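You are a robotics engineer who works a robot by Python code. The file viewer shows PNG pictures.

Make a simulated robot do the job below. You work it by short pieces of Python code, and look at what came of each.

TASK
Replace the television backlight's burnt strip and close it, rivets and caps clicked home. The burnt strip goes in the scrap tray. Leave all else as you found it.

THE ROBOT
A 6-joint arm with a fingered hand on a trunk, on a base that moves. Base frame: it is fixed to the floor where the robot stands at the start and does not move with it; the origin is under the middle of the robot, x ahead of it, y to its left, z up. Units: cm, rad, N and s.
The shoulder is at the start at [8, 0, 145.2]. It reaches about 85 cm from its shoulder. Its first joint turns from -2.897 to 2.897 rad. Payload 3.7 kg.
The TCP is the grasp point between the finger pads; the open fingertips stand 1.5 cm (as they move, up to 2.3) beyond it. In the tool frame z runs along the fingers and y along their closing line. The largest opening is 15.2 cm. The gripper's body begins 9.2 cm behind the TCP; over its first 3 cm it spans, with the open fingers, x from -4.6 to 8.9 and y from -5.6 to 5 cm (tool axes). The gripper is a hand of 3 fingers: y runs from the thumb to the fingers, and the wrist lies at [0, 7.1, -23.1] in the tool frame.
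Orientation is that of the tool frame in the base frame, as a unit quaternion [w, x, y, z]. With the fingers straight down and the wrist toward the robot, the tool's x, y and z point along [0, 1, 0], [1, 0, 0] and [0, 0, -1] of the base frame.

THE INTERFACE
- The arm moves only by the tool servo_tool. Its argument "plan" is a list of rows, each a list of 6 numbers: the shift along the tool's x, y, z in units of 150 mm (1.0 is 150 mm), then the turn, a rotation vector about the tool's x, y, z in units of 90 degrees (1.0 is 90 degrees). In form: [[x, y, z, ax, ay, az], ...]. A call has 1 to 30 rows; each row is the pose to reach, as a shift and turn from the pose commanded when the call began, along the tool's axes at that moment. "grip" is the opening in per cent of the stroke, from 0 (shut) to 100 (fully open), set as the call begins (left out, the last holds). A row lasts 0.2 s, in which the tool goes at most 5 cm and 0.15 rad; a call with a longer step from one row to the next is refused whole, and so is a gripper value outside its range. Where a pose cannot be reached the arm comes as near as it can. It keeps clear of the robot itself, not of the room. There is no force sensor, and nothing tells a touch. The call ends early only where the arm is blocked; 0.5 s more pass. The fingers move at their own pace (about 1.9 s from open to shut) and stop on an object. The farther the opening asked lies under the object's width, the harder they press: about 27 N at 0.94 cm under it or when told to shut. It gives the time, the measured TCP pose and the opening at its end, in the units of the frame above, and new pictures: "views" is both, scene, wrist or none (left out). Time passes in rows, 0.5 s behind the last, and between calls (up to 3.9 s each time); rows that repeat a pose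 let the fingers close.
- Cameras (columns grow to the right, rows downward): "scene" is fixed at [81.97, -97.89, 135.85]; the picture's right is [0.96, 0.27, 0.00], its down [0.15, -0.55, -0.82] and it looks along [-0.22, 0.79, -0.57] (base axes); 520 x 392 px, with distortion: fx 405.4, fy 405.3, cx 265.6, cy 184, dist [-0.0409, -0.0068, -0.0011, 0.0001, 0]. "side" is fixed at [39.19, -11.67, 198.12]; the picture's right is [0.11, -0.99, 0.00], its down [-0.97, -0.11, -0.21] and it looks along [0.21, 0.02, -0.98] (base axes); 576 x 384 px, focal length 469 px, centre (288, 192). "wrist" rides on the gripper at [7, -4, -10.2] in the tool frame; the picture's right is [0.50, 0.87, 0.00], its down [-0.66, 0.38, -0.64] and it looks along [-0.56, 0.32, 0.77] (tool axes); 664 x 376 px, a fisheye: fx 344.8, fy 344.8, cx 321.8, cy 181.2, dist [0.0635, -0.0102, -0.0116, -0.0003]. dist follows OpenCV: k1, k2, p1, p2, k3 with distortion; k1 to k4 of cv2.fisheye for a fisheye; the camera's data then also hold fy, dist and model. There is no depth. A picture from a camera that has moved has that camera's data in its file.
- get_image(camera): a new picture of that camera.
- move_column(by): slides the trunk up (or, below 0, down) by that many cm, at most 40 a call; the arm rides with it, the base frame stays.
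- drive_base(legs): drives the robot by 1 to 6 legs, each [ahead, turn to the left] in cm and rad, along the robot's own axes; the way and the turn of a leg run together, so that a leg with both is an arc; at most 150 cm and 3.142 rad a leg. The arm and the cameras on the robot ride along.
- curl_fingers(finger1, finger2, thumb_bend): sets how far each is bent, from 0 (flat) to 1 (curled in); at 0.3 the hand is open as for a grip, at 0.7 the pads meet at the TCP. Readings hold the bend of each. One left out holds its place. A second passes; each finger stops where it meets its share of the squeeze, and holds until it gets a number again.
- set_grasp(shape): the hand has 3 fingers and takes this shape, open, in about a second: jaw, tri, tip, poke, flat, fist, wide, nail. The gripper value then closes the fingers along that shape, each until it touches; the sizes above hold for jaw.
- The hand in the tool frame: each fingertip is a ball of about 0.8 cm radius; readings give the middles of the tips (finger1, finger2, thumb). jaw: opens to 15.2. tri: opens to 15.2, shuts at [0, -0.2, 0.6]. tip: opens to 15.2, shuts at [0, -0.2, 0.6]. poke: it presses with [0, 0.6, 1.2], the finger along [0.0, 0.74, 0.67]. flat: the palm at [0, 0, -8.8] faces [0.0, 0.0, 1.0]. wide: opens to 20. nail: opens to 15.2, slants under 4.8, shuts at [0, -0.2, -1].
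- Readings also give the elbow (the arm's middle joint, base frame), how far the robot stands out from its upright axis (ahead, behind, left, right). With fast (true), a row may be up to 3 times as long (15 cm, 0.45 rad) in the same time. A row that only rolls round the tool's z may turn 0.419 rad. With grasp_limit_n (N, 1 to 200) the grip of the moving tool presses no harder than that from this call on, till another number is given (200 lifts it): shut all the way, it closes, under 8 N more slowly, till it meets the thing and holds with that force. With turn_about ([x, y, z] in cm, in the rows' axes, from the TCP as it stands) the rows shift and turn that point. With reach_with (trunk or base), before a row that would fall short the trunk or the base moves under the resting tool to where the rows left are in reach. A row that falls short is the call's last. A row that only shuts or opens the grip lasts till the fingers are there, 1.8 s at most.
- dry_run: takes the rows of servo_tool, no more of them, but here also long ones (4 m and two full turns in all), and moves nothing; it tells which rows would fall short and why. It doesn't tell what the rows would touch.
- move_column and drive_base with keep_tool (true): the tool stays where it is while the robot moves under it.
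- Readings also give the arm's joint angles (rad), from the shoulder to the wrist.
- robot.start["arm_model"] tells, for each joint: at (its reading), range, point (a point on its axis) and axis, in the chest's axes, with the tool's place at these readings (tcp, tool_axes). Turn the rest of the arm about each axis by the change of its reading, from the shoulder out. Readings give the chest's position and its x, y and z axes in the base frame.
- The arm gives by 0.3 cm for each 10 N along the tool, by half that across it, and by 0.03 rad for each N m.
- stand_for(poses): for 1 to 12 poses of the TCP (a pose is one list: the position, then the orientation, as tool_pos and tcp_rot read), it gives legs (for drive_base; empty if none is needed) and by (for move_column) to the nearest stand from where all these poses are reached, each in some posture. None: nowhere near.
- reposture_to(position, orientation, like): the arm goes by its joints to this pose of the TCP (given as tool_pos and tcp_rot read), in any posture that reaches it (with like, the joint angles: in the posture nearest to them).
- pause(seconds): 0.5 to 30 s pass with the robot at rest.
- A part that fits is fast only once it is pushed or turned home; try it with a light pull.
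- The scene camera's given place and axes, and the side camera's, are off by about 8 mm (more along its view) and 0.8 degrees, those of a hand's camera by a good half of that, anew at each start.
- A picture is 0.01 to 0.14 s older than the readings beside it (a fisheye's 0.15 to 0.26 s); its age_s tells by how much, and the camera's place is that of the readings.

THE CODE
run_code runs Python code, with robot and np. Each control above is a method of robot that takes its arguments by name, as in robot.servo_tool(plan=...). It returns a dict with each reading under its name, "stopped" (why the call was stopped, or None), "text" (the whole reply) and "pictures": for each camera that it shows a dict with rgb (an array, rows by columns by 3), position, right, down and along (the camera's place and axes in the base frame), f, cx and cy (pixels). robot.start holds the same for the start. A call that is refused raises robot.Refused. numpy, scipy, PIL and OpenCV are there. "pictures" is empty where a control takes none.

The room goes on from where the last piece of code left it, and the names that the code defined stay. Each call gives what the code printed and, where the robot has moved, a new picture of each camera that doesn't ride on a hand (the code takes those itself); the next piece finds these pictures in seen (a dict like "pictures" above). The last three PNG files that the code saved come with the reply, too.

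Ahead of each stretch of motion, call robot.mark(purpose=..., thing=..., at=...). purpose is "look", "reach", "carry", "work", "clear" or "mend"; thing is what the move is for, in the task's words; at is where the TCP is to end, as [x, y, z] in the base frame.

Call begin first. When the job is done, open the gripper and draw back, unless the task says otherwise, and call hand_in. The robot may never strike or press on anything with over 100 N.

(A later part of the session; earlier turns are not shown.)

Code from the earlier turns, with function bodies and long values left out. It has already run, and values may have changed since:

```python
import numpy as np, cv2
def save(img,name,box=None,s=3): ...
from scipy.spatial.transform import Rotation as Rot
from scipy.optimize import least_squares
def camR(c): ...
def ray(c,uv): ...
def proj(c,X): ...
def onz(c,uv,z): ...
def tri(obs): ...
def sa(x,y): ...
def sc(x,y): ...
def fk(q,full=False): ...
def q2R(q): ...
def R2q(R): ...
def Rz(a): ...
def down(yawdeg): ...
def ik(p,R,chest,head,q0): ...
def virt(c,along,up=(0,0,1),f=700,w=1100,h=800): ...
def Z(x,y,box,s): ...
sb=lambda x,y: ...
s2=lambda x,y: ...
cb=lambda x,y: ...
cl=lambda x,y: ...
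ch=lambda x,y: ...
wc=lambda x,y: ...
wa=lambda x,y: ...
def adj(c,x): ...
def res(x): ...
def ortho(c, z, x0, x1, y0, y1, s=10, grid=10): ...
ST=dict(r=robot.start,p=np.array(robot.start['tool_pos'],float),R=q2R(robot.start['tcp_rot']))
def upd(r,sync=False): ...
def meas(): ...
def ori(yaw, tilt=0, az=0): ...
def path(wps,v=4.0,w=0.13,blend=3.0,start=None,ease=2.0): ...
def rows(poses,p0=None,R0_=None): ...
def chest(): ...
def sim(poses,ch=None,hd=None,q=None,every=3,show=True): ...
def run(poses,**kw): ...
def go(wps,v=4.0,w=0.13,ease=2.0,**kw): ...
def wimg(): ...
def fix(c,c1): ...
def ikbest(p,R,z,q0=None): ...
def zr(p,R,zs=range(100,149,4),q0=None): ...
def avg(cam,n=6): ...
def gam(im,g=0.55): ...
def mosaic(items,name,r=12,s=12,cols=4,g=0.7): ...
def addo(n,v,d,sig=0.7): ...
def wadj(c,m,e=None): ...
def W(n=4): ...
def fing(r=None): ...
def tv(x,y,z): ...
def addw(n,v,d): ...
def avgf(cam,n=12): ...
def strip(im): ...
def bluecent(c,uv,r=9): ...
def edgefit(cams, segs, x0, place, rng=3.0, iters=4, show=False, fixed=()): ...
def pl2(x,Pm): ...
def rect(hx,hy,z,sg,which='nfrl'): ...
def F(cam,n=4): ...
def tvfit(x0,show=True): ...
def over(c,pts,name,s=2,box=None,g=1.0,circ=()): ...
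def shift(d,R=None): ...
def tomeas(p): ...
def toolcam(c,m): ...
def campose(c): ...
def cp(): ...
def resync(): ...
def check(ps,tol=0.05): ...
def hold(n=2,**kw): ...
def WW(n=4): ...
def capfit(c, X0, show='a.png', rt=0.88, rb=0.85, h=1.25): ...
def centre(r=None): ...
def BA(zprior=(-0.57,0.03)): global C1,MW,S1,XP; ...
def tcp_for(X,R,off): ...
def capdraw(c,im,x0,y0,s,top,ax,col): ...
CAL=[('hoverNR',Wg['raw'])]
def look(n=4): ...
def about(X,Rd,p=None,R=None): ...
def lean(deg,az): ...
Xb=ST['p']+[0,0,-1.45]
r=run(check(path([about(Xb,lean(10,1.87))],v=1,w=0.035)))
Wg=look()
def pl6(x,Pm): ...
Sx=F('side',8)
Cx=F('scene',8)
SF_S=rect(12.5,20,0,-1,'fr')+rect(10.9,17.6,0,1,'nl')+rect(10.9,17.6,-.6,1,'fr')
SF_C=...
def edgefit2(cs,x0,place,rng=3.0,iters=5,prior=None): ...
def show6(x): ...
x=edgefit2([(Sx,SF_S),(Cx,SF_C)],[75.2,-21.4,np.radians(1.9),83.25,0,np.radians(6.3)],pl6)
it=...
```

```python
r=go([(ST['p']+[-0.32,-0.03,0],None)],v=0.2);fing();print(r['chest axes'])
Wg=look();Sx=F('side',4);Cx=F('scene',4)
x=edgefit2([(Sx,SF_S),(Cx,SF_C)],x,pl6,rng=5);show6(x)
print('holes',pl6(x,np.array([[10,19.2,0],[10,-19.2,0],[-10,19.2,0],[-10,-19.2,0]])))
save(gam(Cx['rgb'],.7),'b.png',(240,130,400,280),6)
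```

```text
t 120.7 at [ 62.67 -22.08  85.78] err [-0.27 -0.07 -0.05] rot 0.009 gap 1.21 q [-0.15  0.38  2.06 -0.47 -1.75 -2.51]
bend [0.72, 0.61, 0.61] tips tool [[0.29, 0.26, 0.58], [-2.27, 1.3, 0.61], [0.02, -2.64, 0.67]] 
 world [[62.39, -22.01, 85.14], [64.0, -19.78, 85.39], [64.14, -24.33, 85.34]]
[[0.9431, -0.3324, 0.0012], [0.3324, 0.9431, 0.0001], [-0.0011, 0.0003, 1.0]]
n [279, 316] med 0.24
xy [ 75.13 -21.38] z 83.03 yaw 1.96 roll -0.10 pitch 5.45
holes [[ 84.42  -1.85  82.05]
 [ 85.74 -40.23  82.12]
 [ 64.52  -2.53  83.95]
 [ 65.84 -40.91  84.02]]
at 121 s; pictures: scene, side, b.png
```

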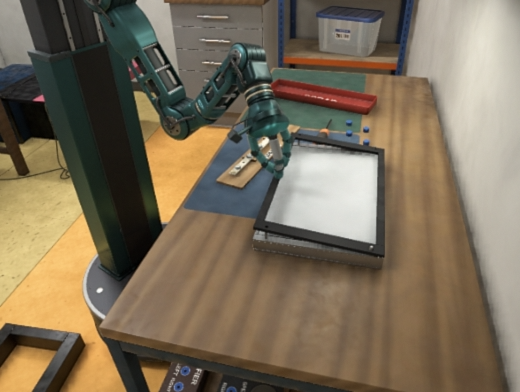

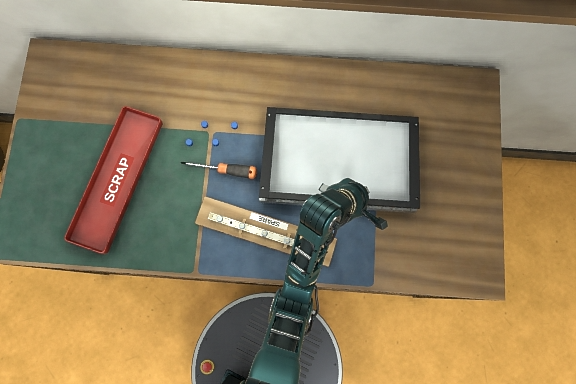

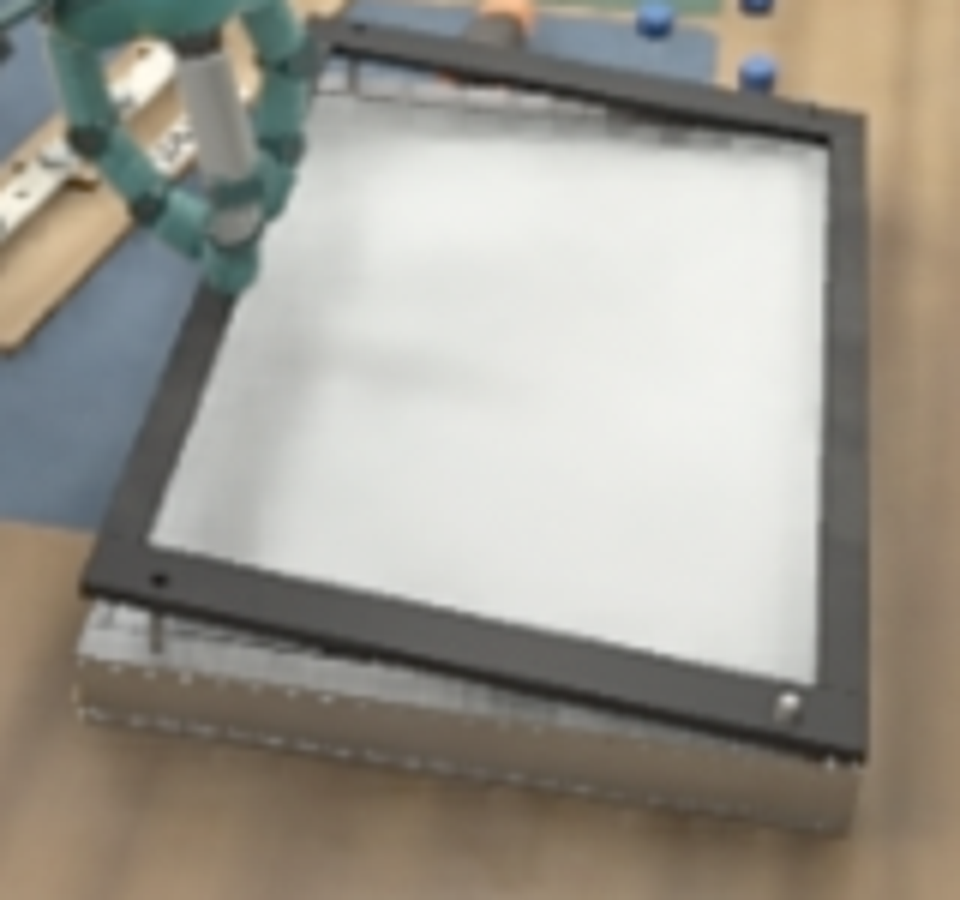

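```python
robot.mark(purpose="mend",thing="frame of the backlight",at=(ST['p']+[0.1,0,-2.2]).tolist())
r=go([(ST['p']+[0.1,0,-2.2],None)],v=0.55);fing();print(r['chest axes'])
r=hold(2,grip=28);fing()
r=go([(ST['p']+[0.3,0,3.5],None)],v=1.5)
Wg=look();Sx=F('side',4);Cx=F('scene',4)
x=edgefit2([(Sx,SF_S),(Cx,SF_C)],[75.1,-21.4,np.radians(1.96),81.9,0,0],pl6,rng=5);show6(x)
save(gam(Cx['rgb'],.7),'b.png',(240,130,400,280),6)
```

```text
t 122.8 at [ 62.69 -22.13  83.64] err [-0.35 -0.12  0.01] rot 0.014 gap 1.27 q [-0.15  0.34  2.02 -0.47 -1.68 -2.48]
bend [0.71, 0.61, 0.61] tips tool [[0.38, 0.15, 0.51], [-2.27, 1.3, 0.61], [0.02, -2.64, 0.67]] 
 world [[62.37, -22.2, 83.07], [64.02, -19.83, 83.25], [64.15, -24.38, 83.18]]
[[0.9431, -0.3326, 0.0017], [0.3326, 0.9431, 0.0005], [-0.0018, 0.0, 1.0]]
t 123.7 at [ 63.18 -22.29  83.45] err [ 0.14 -0.28 -0.18] rot 0.003 gap 4.26 q [-0.15  0.34  2.01 -0.47 -1.67 -2.47]
bend [0.59, 0.59, 0.59] tips tool [[2.63, 1.4, 0.48], [-2.54, 1.51, 0.58], [-0.02, -2.92, 0.56]] 
 world [[60.33, -22.49, 82.47], [64.62, -19.66, 83.12], [64.81, -24.76, 83.15]]
t 125.1 at [ 63.39 -22.05  87.09] err [ 0.05 -0.04 -0.04] rot 0.004 gap 4.25 q [-0.16  0.41  2.05 -0.48 -1.77 -2.52]
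n [277, 329] med 0.13
xy [ 75.08 -21.46] z 81.82 yaw 1.97 roll -0.10 pitch -0.27
at 126 s; pictures: scene, side, b.png
```

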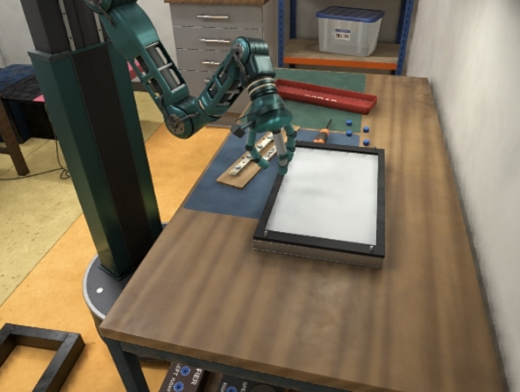

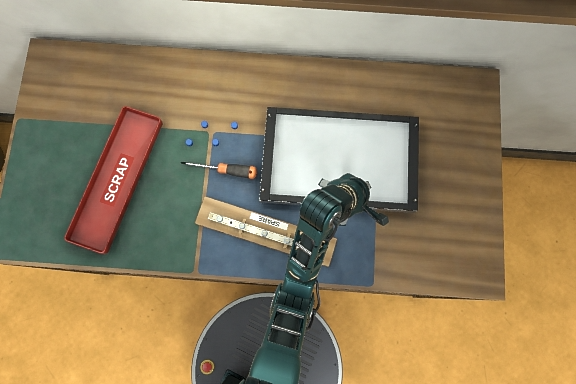

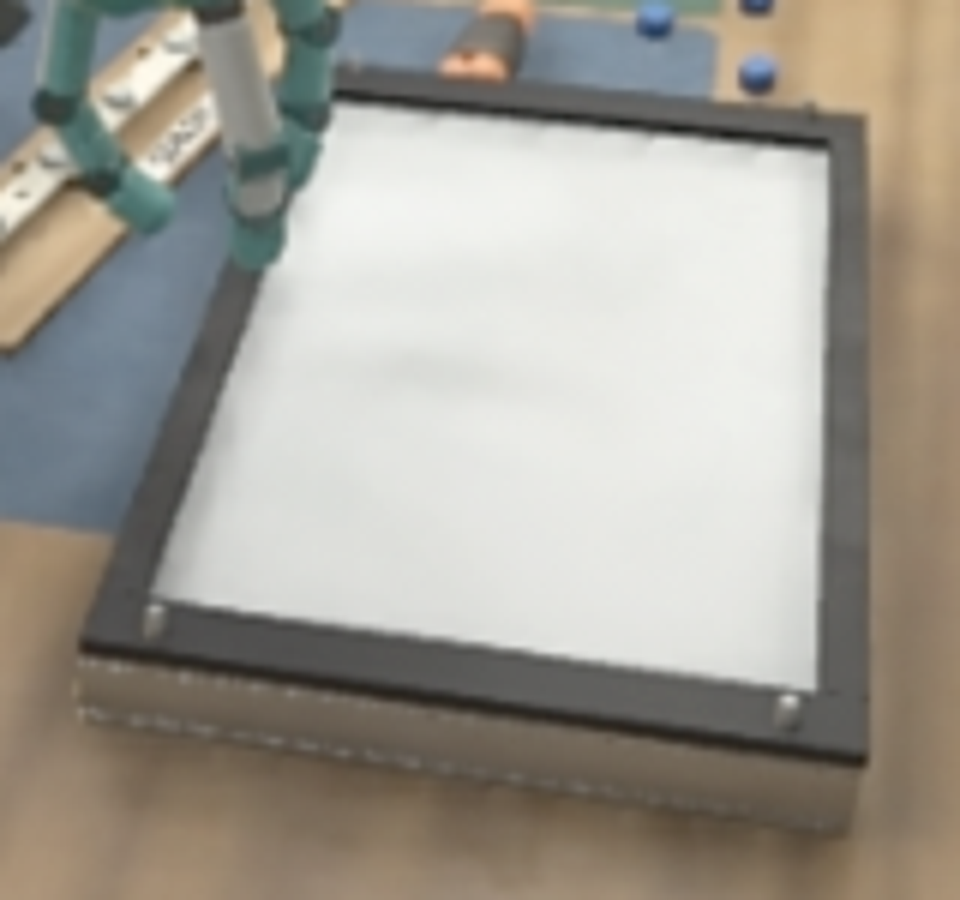

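```python
TV=dict(c=np.array([75.08,-21.44,0]),a=np.radians(1.96))
zr(tv(-11.5,0,82),down(62),zs=range(110,149,2));zr(tv(-11.5,0,86),down(62),zs=range(110,149,2));zr(tv(-11.5,0,86),ori(62,12,2),zs=range(110,149,2));zr((61.5,24.5,86),ori(139,10,79),zs=range(110,149,2));zr((61.5,24.5,81),down(139),zs=range(110,149,2))
```

```text
[ 63.59 -21.83  82.  ] z 130 142 q [-0.21  0.54  1.26 -0.71 -1.98 -1.44] [-0.21  0.64  0.61 -0.65 -1.54 -1.09] elbow [ 41. -12. 103.]
[ 63.59 -21.83  86.  ] z 134 146 q [-0.21  0.54  1.26 -0.71 -1.98 -1.44] [-0.21  0.64  0.61 -0.65 -1.54 -1.09] elbow [ 41. -12. 107.]
[ 63.59 -21.83  86.  ] z 130 148 q [-0.19  0.42  1.63 -0.69 -2.01 -1.48] [-0.19  0.43  0.93 -0.62 -1.44 -1.05] elbow [ 37. -12. 100.]
[61.5 24.5 86. ] z 116 144 q [-1.12  0.81  1.47 -0.66 -1.99 -1.96] [-1.12  0.75  0.48 -0.67 -1.13 -1.32] elbow [40. 10. 95.]
[61.5 24.5 81. ] z 110 134 q [-1.16  0.92  1.26 -0.79 -2.01 -2.01] [-1.16  0.9   0.35 -0.73 -1.31 -1.38] elbow [40. 12. 92.]
at 126 s; pictures: none, as the robot has not moved
```

```python
Rk=ST['R'].copy()
robot.mark(purpose="mend",thing="new grip on the frame",at=tv(-12.2,0,81).tolist())
r=upd(robot.move_column(by=13.5,keep_tool=True),True);ST['R']=Rk;resync();print(r['chest position'])
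r=upd(robot.set_grasp(shape='nail'));fing()
RB=down(61.96)
r=run(check(path([(tv(-12.2,0,85.0),RB)],v=2,w=0.14)),grip=23);fing()
Wg=look();fing();print(ST['r']['finger_gap']);save(gam(Wg['rgb'],.8),'a.png',None,2)
Cx=F('scene',6);u=proj(Cx,meas()[0])[0].astype(int);save(gam(Cx['rgb'],.7),'b.png',(u[0]-40,u[1]-50,u[0]+40,u[1]+25),12)
```

```text
resync [ 0.08 -0.03  0.01]
[12.75, -7.02, 134.17]
bend [0.31, 0.31, 0.32] tips tool [[7.24, 4.13, 0.61], [-7.16, 4.18, 0.71], [-0.03, -8.26, 0.76]] 
 world [[55.26, -22.3, 85.06], [67.29, -14.64, 87.08], [67.82, -28.97, 87.04]]
t 131.6 at [ 62.82 -21.93  84.95] err [-0.07 -0.07 -0.05] rot 0.004 gap 4.16 q [-0.21  0.52  1.25 -0.71 -1.96 -1.43]
bend [0.68, 0.68, 0.5] tips tool [[2.03, 1.18, -1.15], [-1.98, 1.18, -1.08], [0.0, -3.25, -0.67]] 
 world [[61.59, -19.94, 86.11], [65.13, -21.82, 86.02], [61.3, -24.8, 85.62]]
bend [0.66, 0.67, 0.52] tips tool [[2.26, 1.34, -0.97], [-2.28, 1.32, -0.98], [-0.01, -2.57, -1.02]] 
 world [[61.48, -19.69, 85.94], [65.48, -21.84, 85.94], [61.65, -24.21, 86.0]]
3.52
at 132 s; pictures: scene, side, a.png, b.png
```

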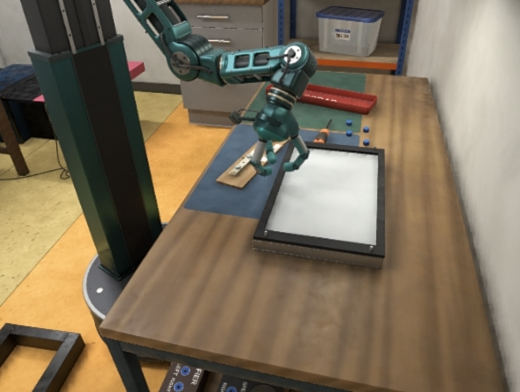

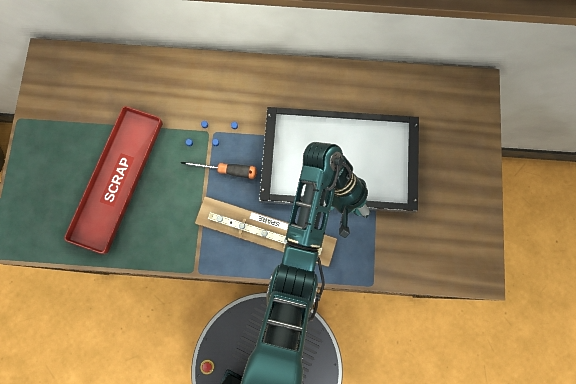

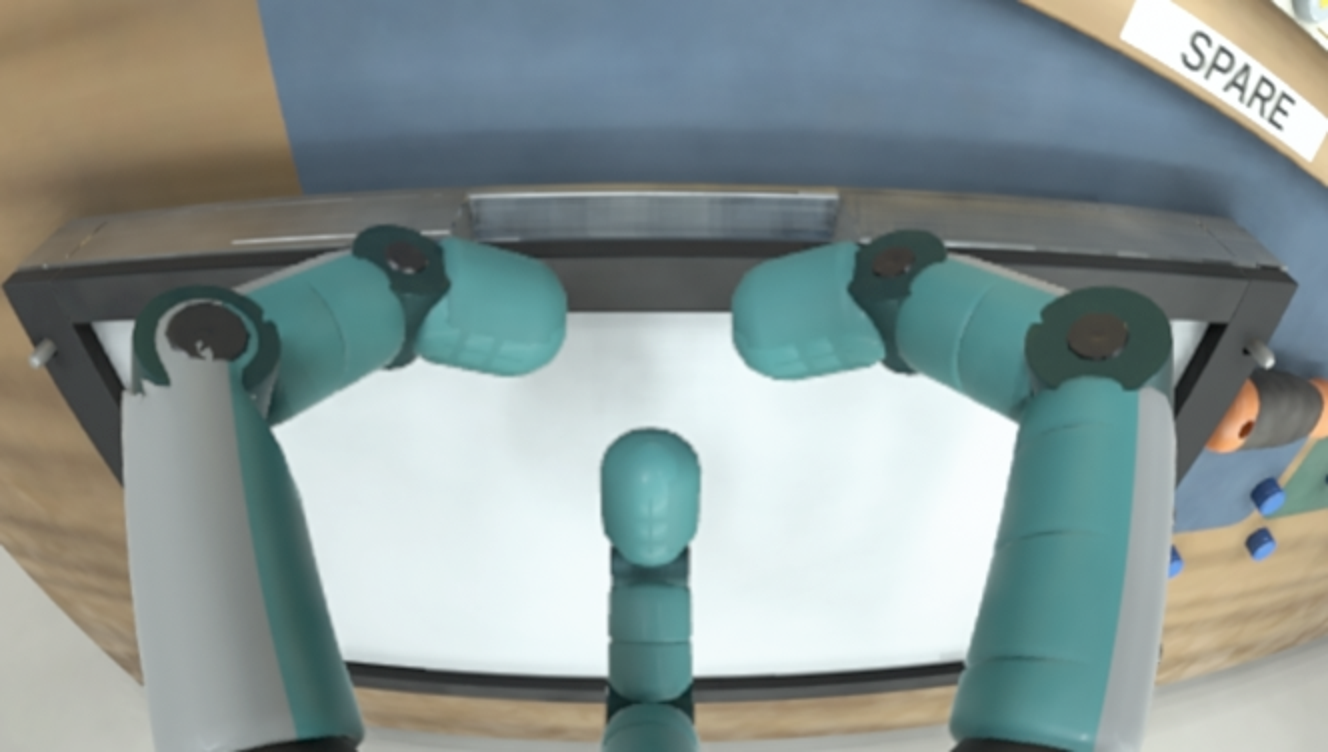

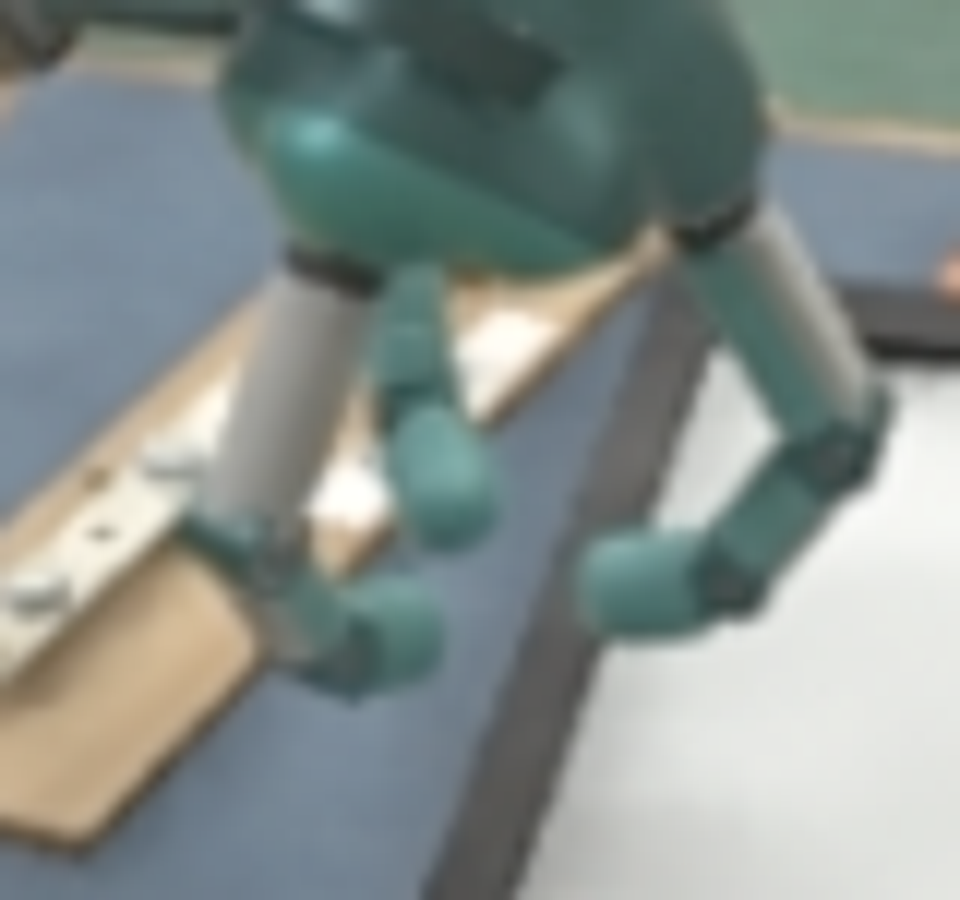

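```python
SF_W=rect(10.9,17.6,0,1,'n')+rect(10.9,17.6,-.6,1,'f')+rect(12.5,20,0,-1,'lrf')+rect(12.5,20,-.6,-1,'n')
x=edgefit2([(Wg,SF_W)],[75.08,-21.44,np.radians(1.96),81.87,0,0],pl6,rng=5,prior=[0,0,0,30,300,300]);show6(x);print(Wg['cp'],ST['p'])
CAL.append(('hoverBar2',Wg['raw']))
g=tv(-12.42,0,81.15)
r=go([(g+[0,0,1.5],None),(g,None)],v=0.9);fing();print(cp()[0],r['chest axes'])
Wg=look();save(gam(Wg['rgb'],.8),'a.png',(150,60,500,300),3)
```

```text
n [189] med 0.24
xy [ 75.06 -21.31] z 81.97 yaw 2.06 roll -0.15 pitch 0.26
[ 62.92 -21.81  85.11] [ 62.89 -21.86  85.  ]
t 133.7 at [ 62.72 -21.74  81.04] err [ 0.05  0.12 -0.11] rot 0.005 gap 3.52 q [-0.21  0.51  1.12 -0.68 -1.85 -1.33]
bend [0.66, 0.67, 0.52] tips tool [[2.26, 1.34, -0.97], [-2.28, 1.32, -0.98], [-0.01, -2.57, -1.02]] 
 world [[61.35, -19.5, 82.02], [65.36, -21.64, 82.01], [61.53, -24.02, 82.06]]
[ 62.72 -21.67  81.05] [[0.9431, -0.3324, -0.0001], [0.3324, 0.9431, 0.0], [0.0001, 0.0, 1.0]]
at 134 s; pictures: scene, side, a.png
```

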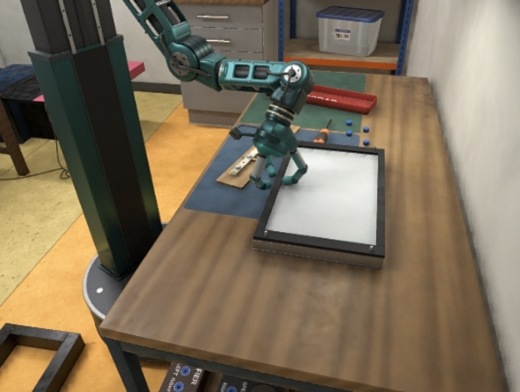

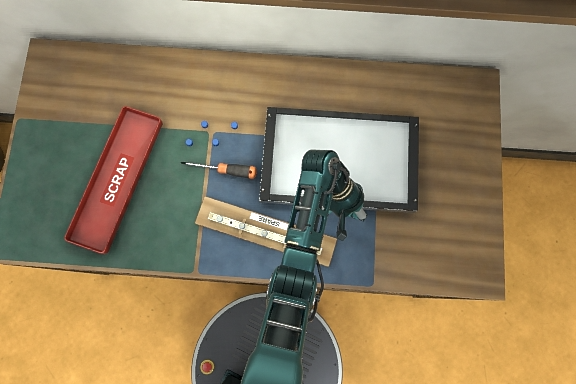

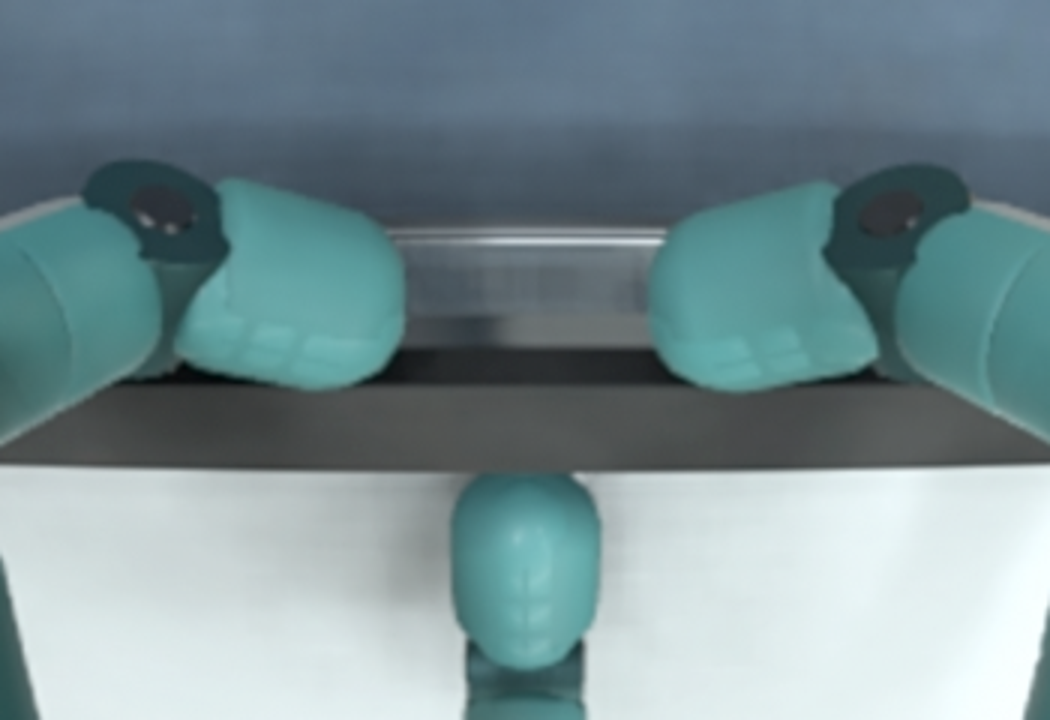

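```python
g=ST['p']+[0,0,-0.15]
r=run([(g,ST['R'])]);fing();print(cp()[0],r['chest axes'])
r=hold(4,grip=0);fing();print(cp()[0],r['chest axes'])
Wg=look();fing();save(gam(Wg['rgb'],.8),'a.png',(150,60,500,300),3)
```

```text
t 134.7 at [ 62.62 -21.72  81.07] err [-0.05  0.14  0.07] rot 0.005 gap 3.52 q [-0.21  0.51  1.12 -0.68 -1.85 -1.33]
bend [0.66, 0.67, 0.52] tips tool [[2.26, 1.34, -0.97], [-2.28, 1.32, -0.98], [-0.01, -2.57, -1.02]] 
 world [[61.25, -19.48, 82.04], [65.26, -21.62, 82.04], [61.43, -24.0, 82.1]]
[ 62.65 -21.89  81.  ] [[0.9431, -0.3324, -0.0001], [0.3324, 0.9431, 0.0], [0.0001, 0.0, 1.0]]
t 136.6 at [ 62.37 -21.86  80.9 ] err [-0.3  0.  -0.1] rot 0.004 gap 0.87 q [-0.21  0.51  1.12 -0.68 -1.85 -1.33]
bend [0.75, 0.68, 0.89] tips tool [[0.72, 0.43, -0.95], [-2.06, 1.16, -1.06], [0.0, -0.9, -1.06]] 
 world [[61.94, -21.14, 81.85], [64.74, -21.8, 81.95], [61.95, -22.66, 81.96]]
[ 62.5  -21.82  80.87] [[0.9431, -0.3325, 0.0005], [0.3325, 0.9431, 0.0001], [-0.0005, 0.0001, 1.0]]
bend [0.76, 0.68, 0.9] tips tool [[0.52, 0.32, -1.01], [-2.06, 1.16, -1.06], [-0.08, -0.72, -1.04]] 
 world [[62.04, -21.33, 81.89], [64.71, -21.8, 81.93], [62.08, -22.53, 81.92]]
at 137 s; pictures: scene, side, a.png
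```

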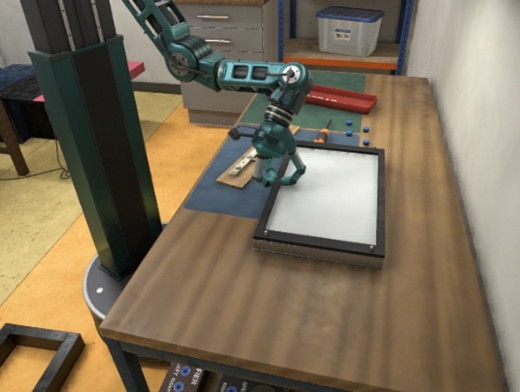

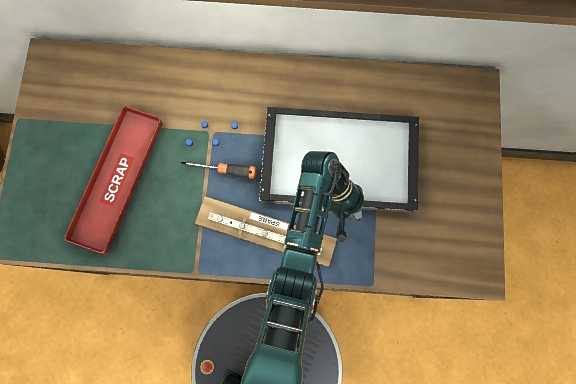

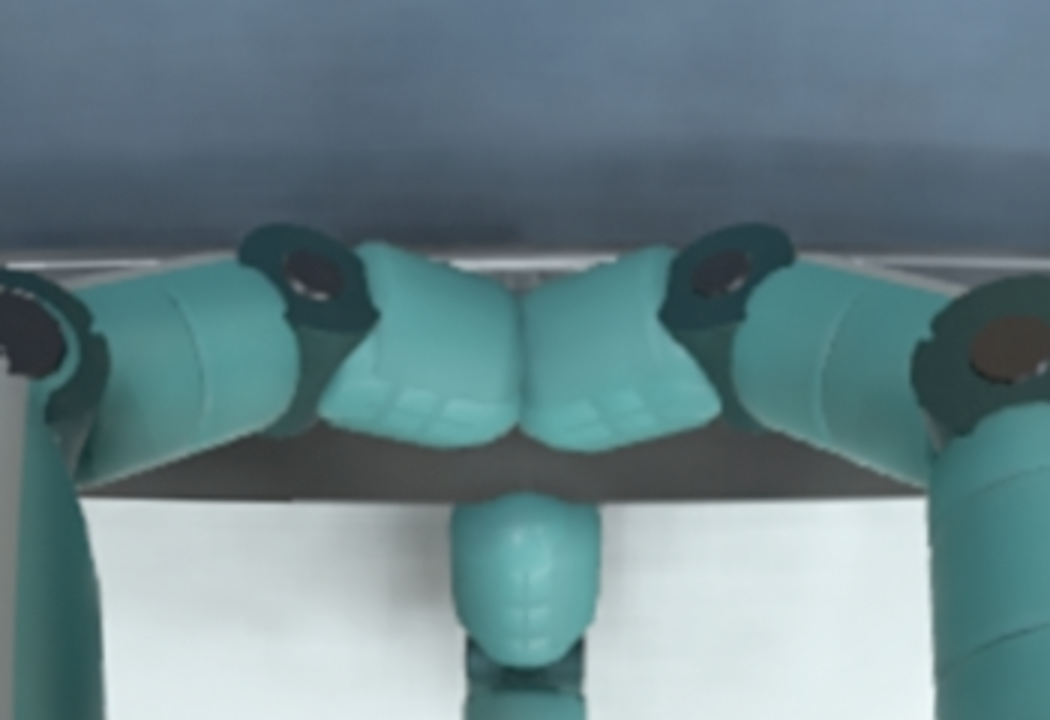

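```python
robot.mark(purpose="carry",thing="frame of the backlight",at=(ST['p']+[-0.25,0,3]).tolist())
GF=dict(p=meas()[0],R=ST['R'].copy())
r=go([(ST['p']+[-0.25,0,0.3],None),(ST['p']+[-0.25,0,2.6],None)],v=0.5);fing();print(r['chest axes'])
Wg=look();Sx=F('side',4);Cx=F('scene',4);save(gam(Wg['rgb'],.8),'a.png',None,1.5)
save(gam(Cx['rgb'],.7),'b.png',(240,130,400,280),6)
x=edgefit2([(Sx,SF_S),(Cx,SF_C)],[75.1,-21.4,np.radians(1.96),83.3,0,np.radians(4)],pl6,rng=6);show6(x)
print('holes',pl6(x,np.array([[10,19.2,0],[10,-19.2,0],[-10,19.2,0],[-10,-19.2,0]])))
```

```text
t 139.0 at [ 62.56 -21.78  83.46] err [ 0.14  0.08 -0.14] rot 0.007 gap 0.72 q [-0.21  0.5   1.24 -0.7  -1.93 -1.41]
bend [0.76, 0.68, 0.91] tips tool [[0.45, 0.31, -1.08], [-2.07, 1.16, -1.09], [-0.04, -0.7, -1.07]] 
 world [[62.31, -21.29, 84.54], [64.94, -21.72, 84.54], [62.27, -22.42, 84.53]]
[[0.9432, -0.3323, -0.0002], [0.3323, 0.9432, -0.0006], [0.0004, 0.0004, 1.0]]
n [274, 310] med 0.23
xy [ 75.1  -21.48] z 83.28 yaw 2.15 roll -0.07 pitch 6.54
holes [[ 84.3   -1.92  82.11]
 [ 85.75 -40.29  82.16]
 [ 64.45  -2.67  84.39]
 [ 65.89 -41.04  84.44]]
at 140 s; pictures: scene, side, a.png, b.png
```

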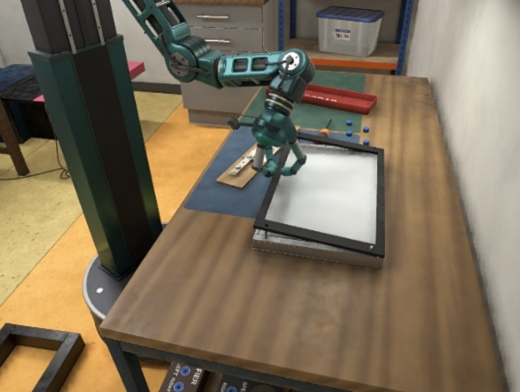

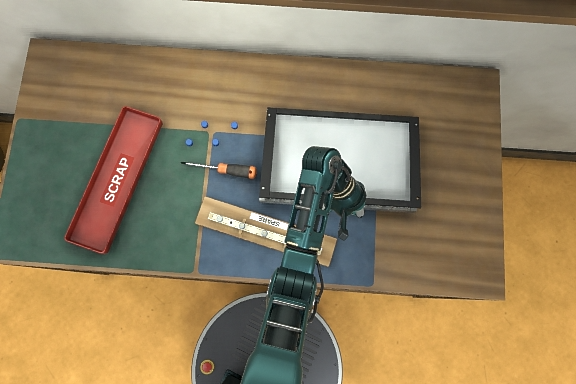

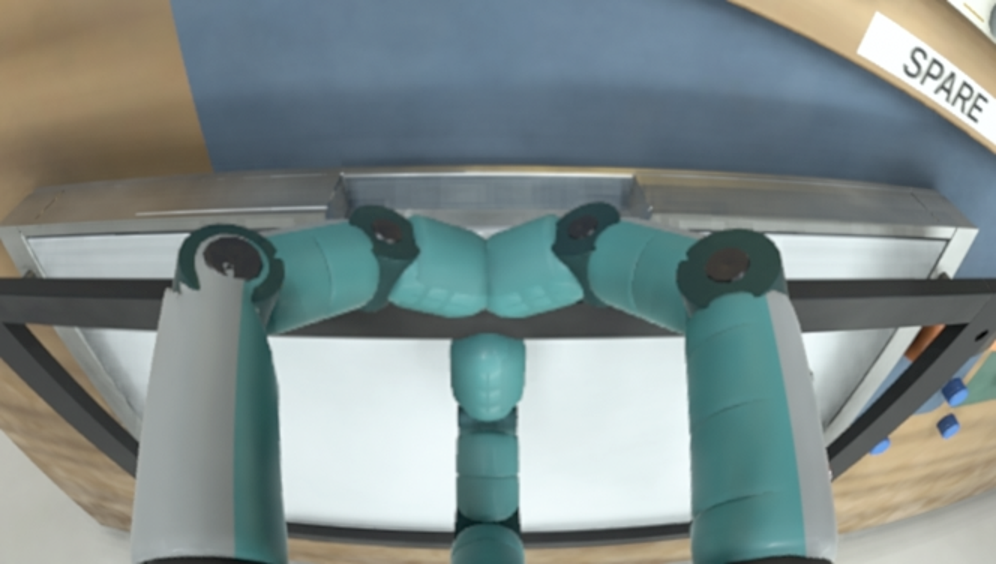

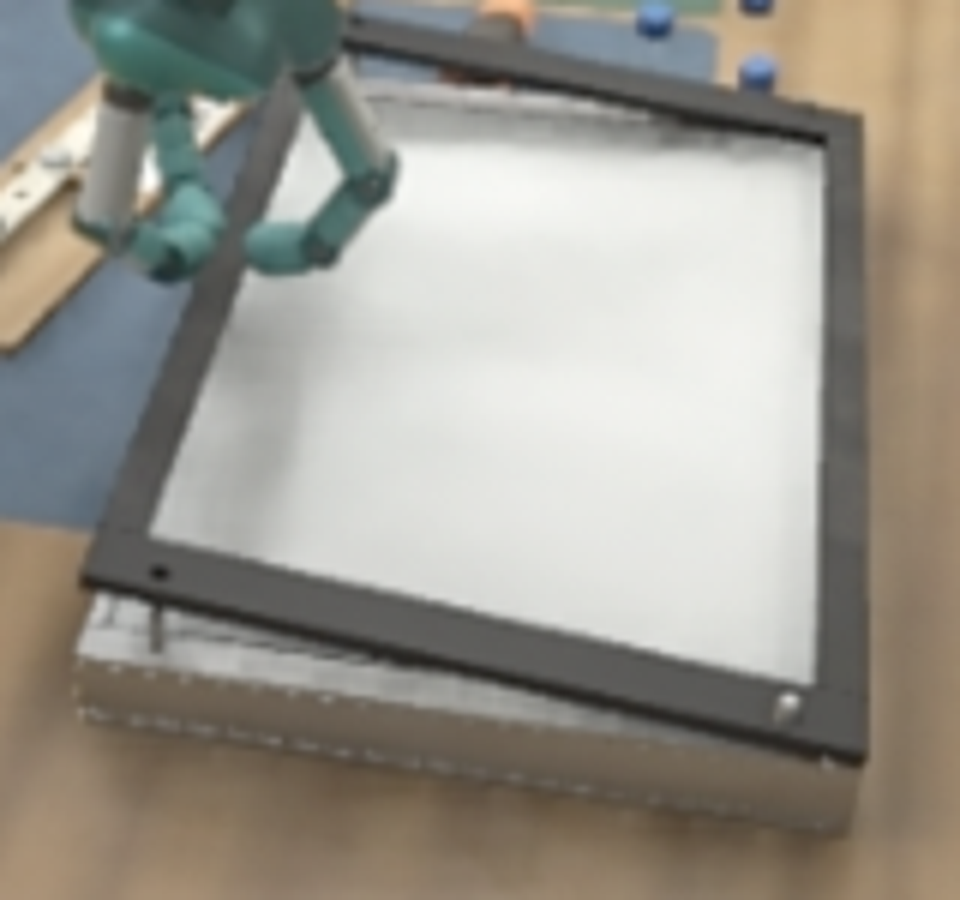

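```python
def frame_now(x0,rng=6):
    global Sx,Cx,Wg
    Wg=look();Sx=F('side',4);Cx=F('scene',4);save(gam(Wg['rgb'],.8),'a.png',None,1.5)
    save(gam(Cx['rgb'],.7),'b.png',(230,110,410,280),5)
    x=edgefit2([(Sx,SF_S),(Cx,SF_C)],x0,pl6,rng=rng);show6(x)
    print('holes',pl6(x,np.array([[10,19.2,0],[10,-19.2,0],[-10,19.2,0],[-10,-19.2,0]])).round(2).tolist());return x
Xb=ST['p']+ST['R']@np.array([-0.9,0.52,-0.75])
p_,R_=about(Xb,lean(10,1.96))
r=run(check(path([(p_+[0.1,0,0],R_)],v=1,w=0.035)));fing();print(r['chest axes'])
x=frame_now(x)
```

```text
t 141.4 at [ 62.61 -21.83  83.51] err [-0.05  0.03  0.08] rot 0.003 gap 0.67 q [-0.19  0.38  1.45 -0.65 -1.85 -1.36]
bend [0.76, 0.68, 0.9] tips tool [[0.48, 0.29, -1.07], [-2.02, 1.25, -0.94], [-0.04, -0.7, -1.07]] 
 world [[62.14, -21.36, 84.52], [64.78, -21.68, 84.85], [62.14, -22.48, 84.51]]
[[0.9431, -0.3324, 0.0003], [0.3324, 0.9431, -0.0002], [-0.0002, 0.0003, 1.0]]
n [278, 311] med 0.24
xy [ 75.09 -21.49] z 83.19 yaw 2.15 roll -0.09 pitch 6.10
holes [[84.3, -1.93, 82.1], [85.75, -40.3, 82.16], [64.42, -2.67, 84.22], [65.87, -41.05, 84.28]]
at 142 s; pictures: scene, side, a.png, b.png
```

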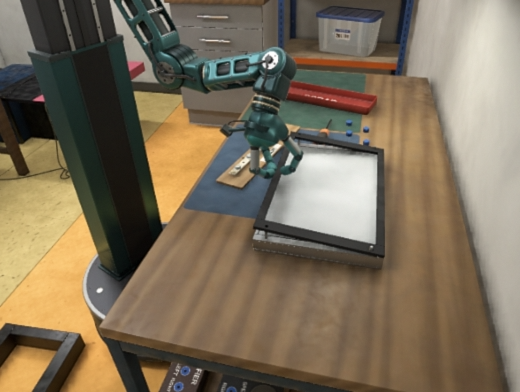

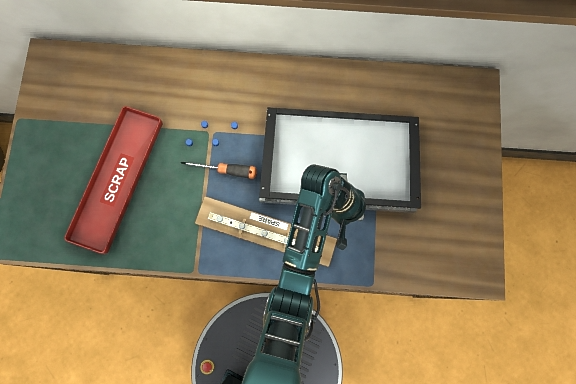

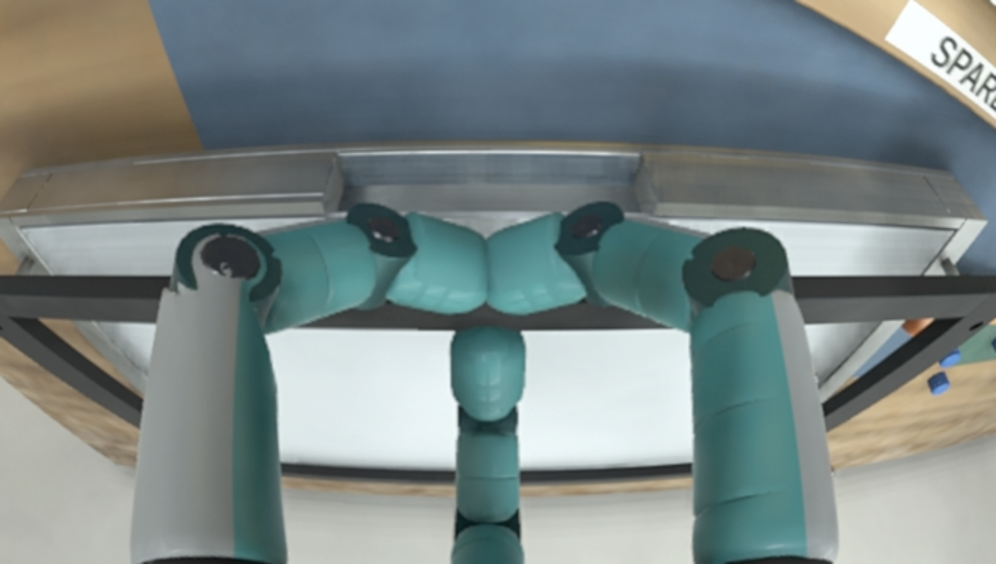

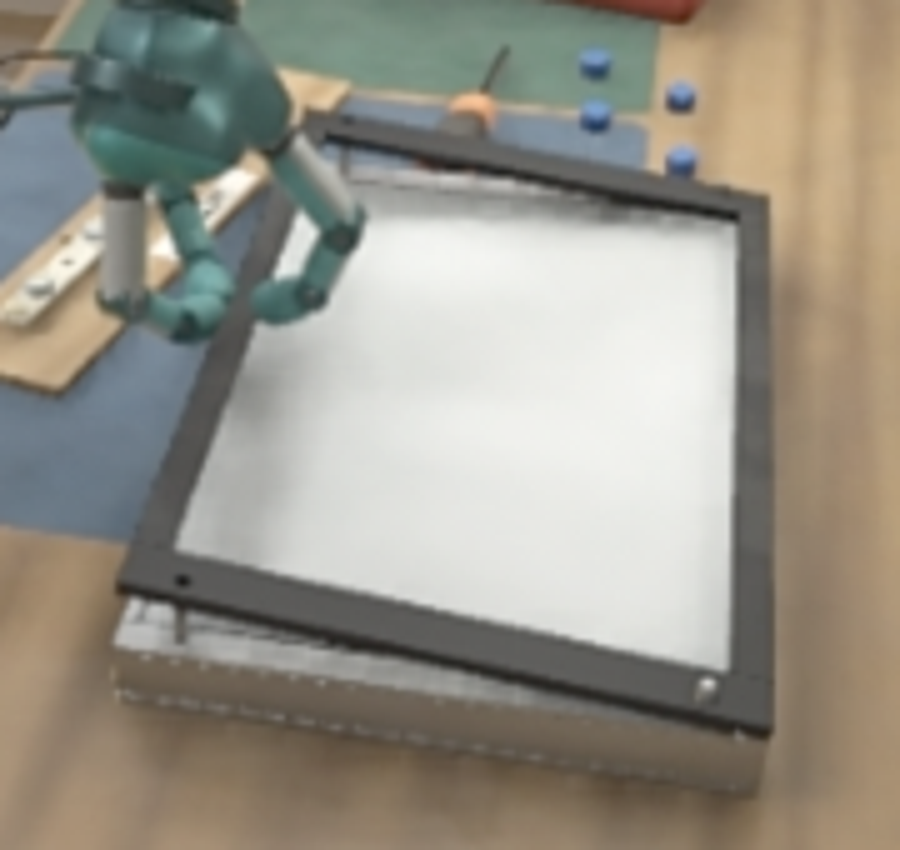

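```python
r=go([(ST['p']+[0,0.22,0],None)],v=0.08);fing();print(r['chest axes'])
x=frame_now(x)
```

```text
t 143.1 at [ 62.68 -21.69  83.51] err [ 0.02 -0.05  0.08] rot 0.003 gap 0.75 q [-0.2   0.38  1.45 -0.65 -1.86 -1.35]
bend [0.75, 0.68, 0.9] tips tool [[0.7, 0.31, -1.0], [-2.02, 1.25, -0.94], [0.04, -0.77, -0.93]] 
 world [[62.04, -21.09, 84.42], [64.85, -21.54, 84.85], [62.13, -22.36, 84.35]]
[[0.943, -0.3327, 0.0003], [0.3327, 0.943, 0.0003], [-0.0004, -0.0002, 1.0]]
n [279, 303] med 0.24
xy [ 75.13 -21.31] z 83.18 yaw 1.97 roll -0.09 pitch 6.01
holes [[84.41, -1.78, 82.1], [85.73, -40.16, 82.16], [64.53, -2.47, 84.19], [65.85, -40.84, 84.25]]
at 144 s; pictures: scene, side, a.png, b.png
```

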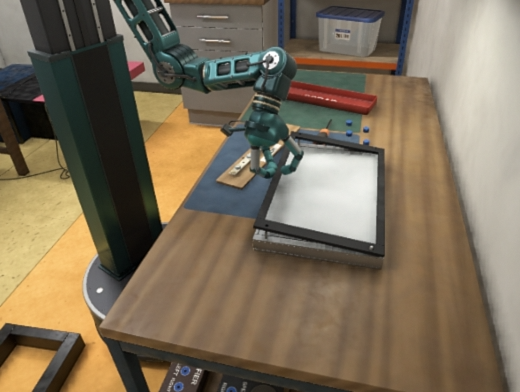

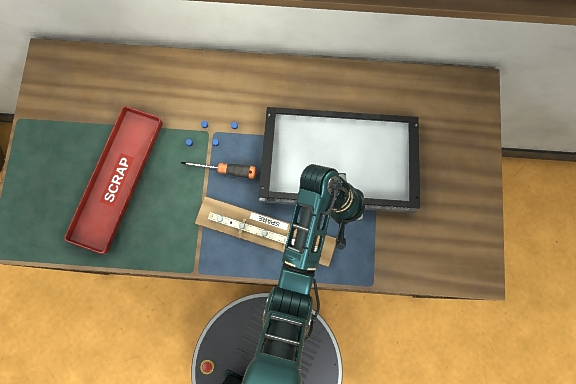

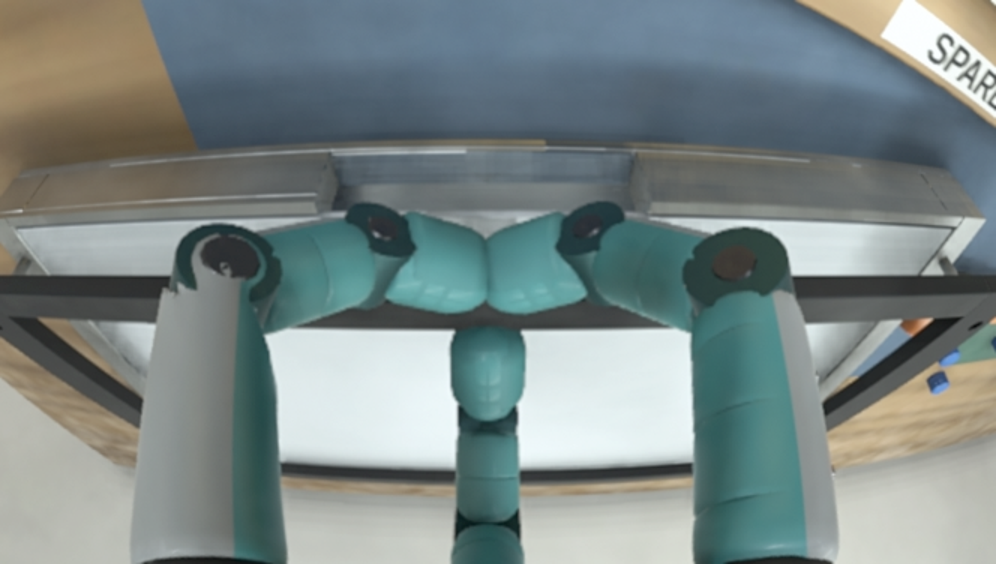

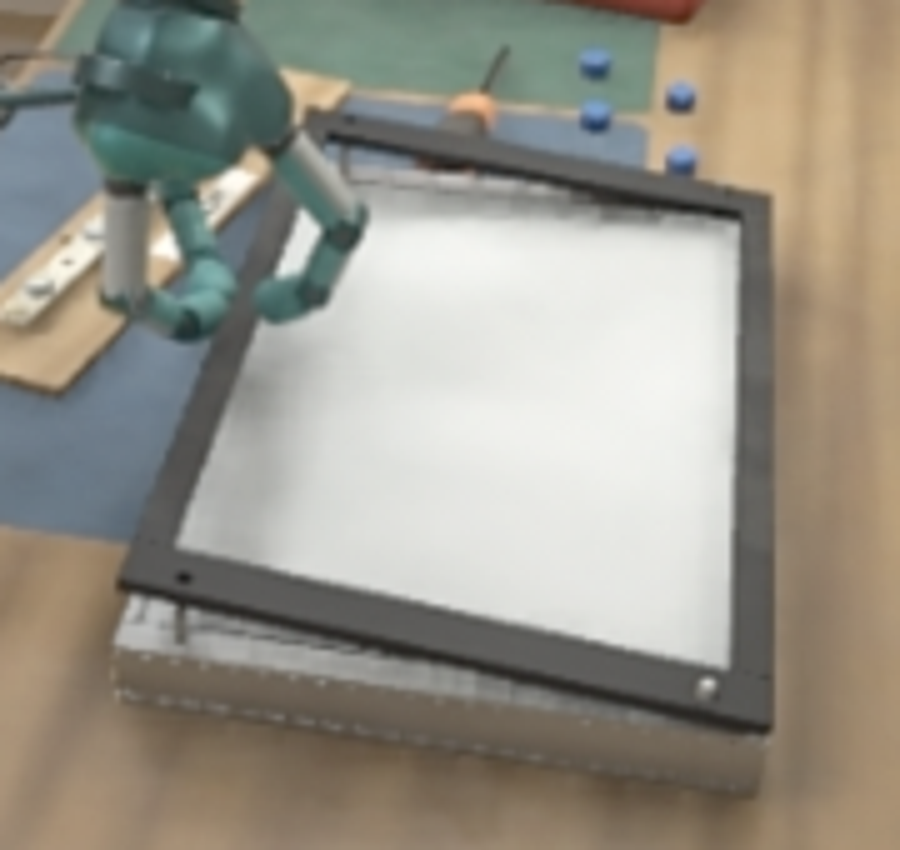

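```python
robot.mark(purpose="mend",thing="hook a finger under the frame's bar",at=ST['p'].tolist())
r=go([(ST['p']+[0.22,-0.05,0],None)],v=0.15);fing();print(r['chest axes'])
r=upd(robot.curl_fingers(finger2=0.57));fing();print(r['tool_pos'],r['chest axes'])
x=frame_now(x)
```

```text
t 144.5 at [ 62.69 -21.69  83.56] err [-0.19 -0.    0.13] rot 0.003 gap 0.75 q [-0.2   0.38  1.45 -0.65 -1.86 -1.35]
bend [0.75, 0.68, 0.9] tips tool [[0.7, 0.31, -1.0], [-2.02, 1.25, -0.94], [0.04, -0.77, -0.93]] 
 world [[62.05, -21.1, 84.47], [64.86, -21.54, 84.9], [62.14, -22.36, 84.4]]
[[0.9432, -0.3323, 0.0008], [0.3323, 0.9432, 0.0002], [-0.0008, 0.0001, 1.0]]
bend [0.76, 0.56, 0.89] tips tool [[0.7, 0.31, -1.0], [-3.33, 1.9, -0.12], [0.01, -0.76, -1.07]] 
 world [[62.03, -21.11, 84.46], [66.42, -21.59, 84.34], [62.12, -22.37, 84.53]]
[62.67, -21.7, 83.55] [[0.9431, -0.3325, 0.0007], [0.3325, 0.9431, 0.0002], [-0.0008, 0.0, 1.0]]
n [278, 306] med 0.24
xy [ 75.14 -21.33] z 83.22 yaw 1.97 roll -0.09 pitch 6.25
holes [[84.41, -1.8, 82.11], [85.73, -40.17, 82.17], [64.54, -2.48, 84.28], [65.86, -40.86, 84.34]]
at 146 s; pictures: scene, side, a.png, b.png
```

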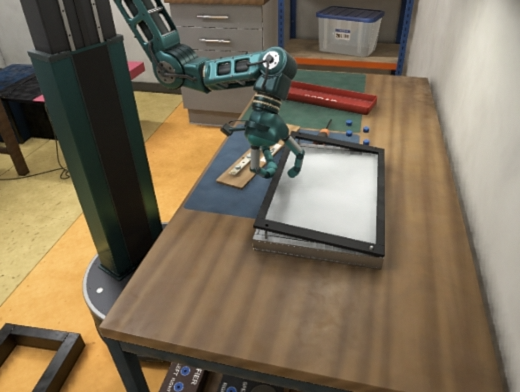

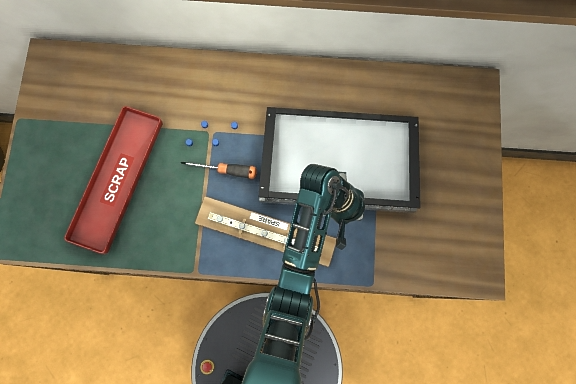

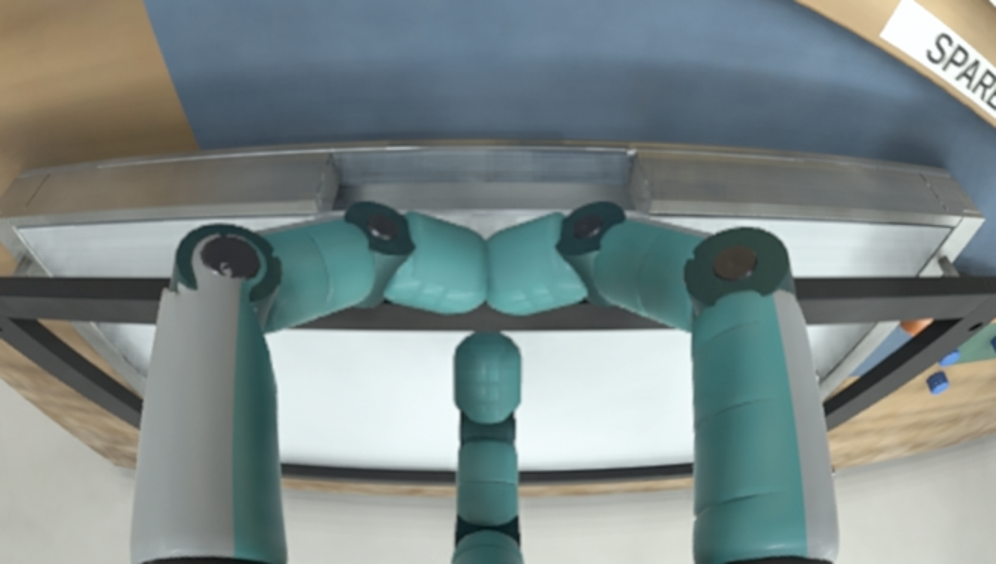

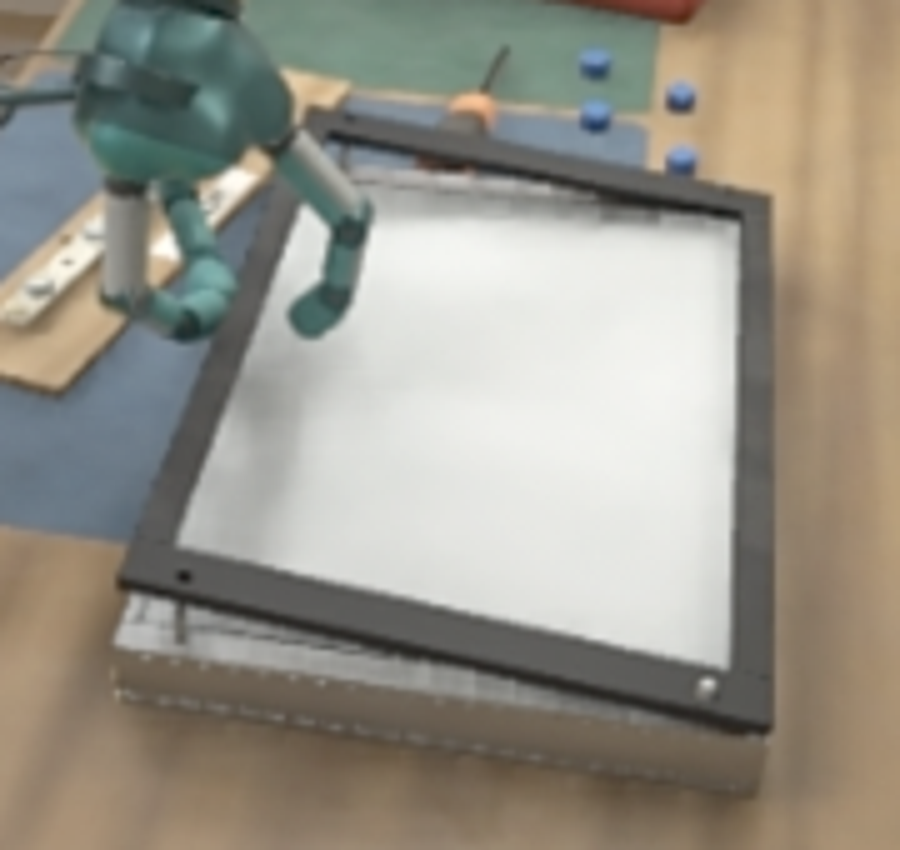

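```python
import inspect
cw=WW(4); cs=F('side',4); cc=F('scene',4)
save(gam(cw['rgb']),'a.png',s=2)
save(gam(cs['rgb']),'b.png',s=2)
save(gam(cc['rgb']),'c.png',box=(130,60,400,260),s=4)
print(fing()); print(x)
```

```text
bend [0.76, 0.56, 0.89] tips tool [[0.7, 0.31, -1.0], [-3.33, 1.9, -0.12], [0.01, -0.76, -1.07]] 
 world [[62.03, -21.11, 84.46], [66.42, -21.59, 84.34], [62.12, -22.37, 84.53]]
[[ 62.03 -21.11  84.46]
 [ 66.42 -21.59  84.34]
 [ 62.12 -22.37  84.53]]
[ 75.14 -21.33   0.03  83.22  -0.     0.11]
at 146 s; pictures: a.png, b.png, c.png
```

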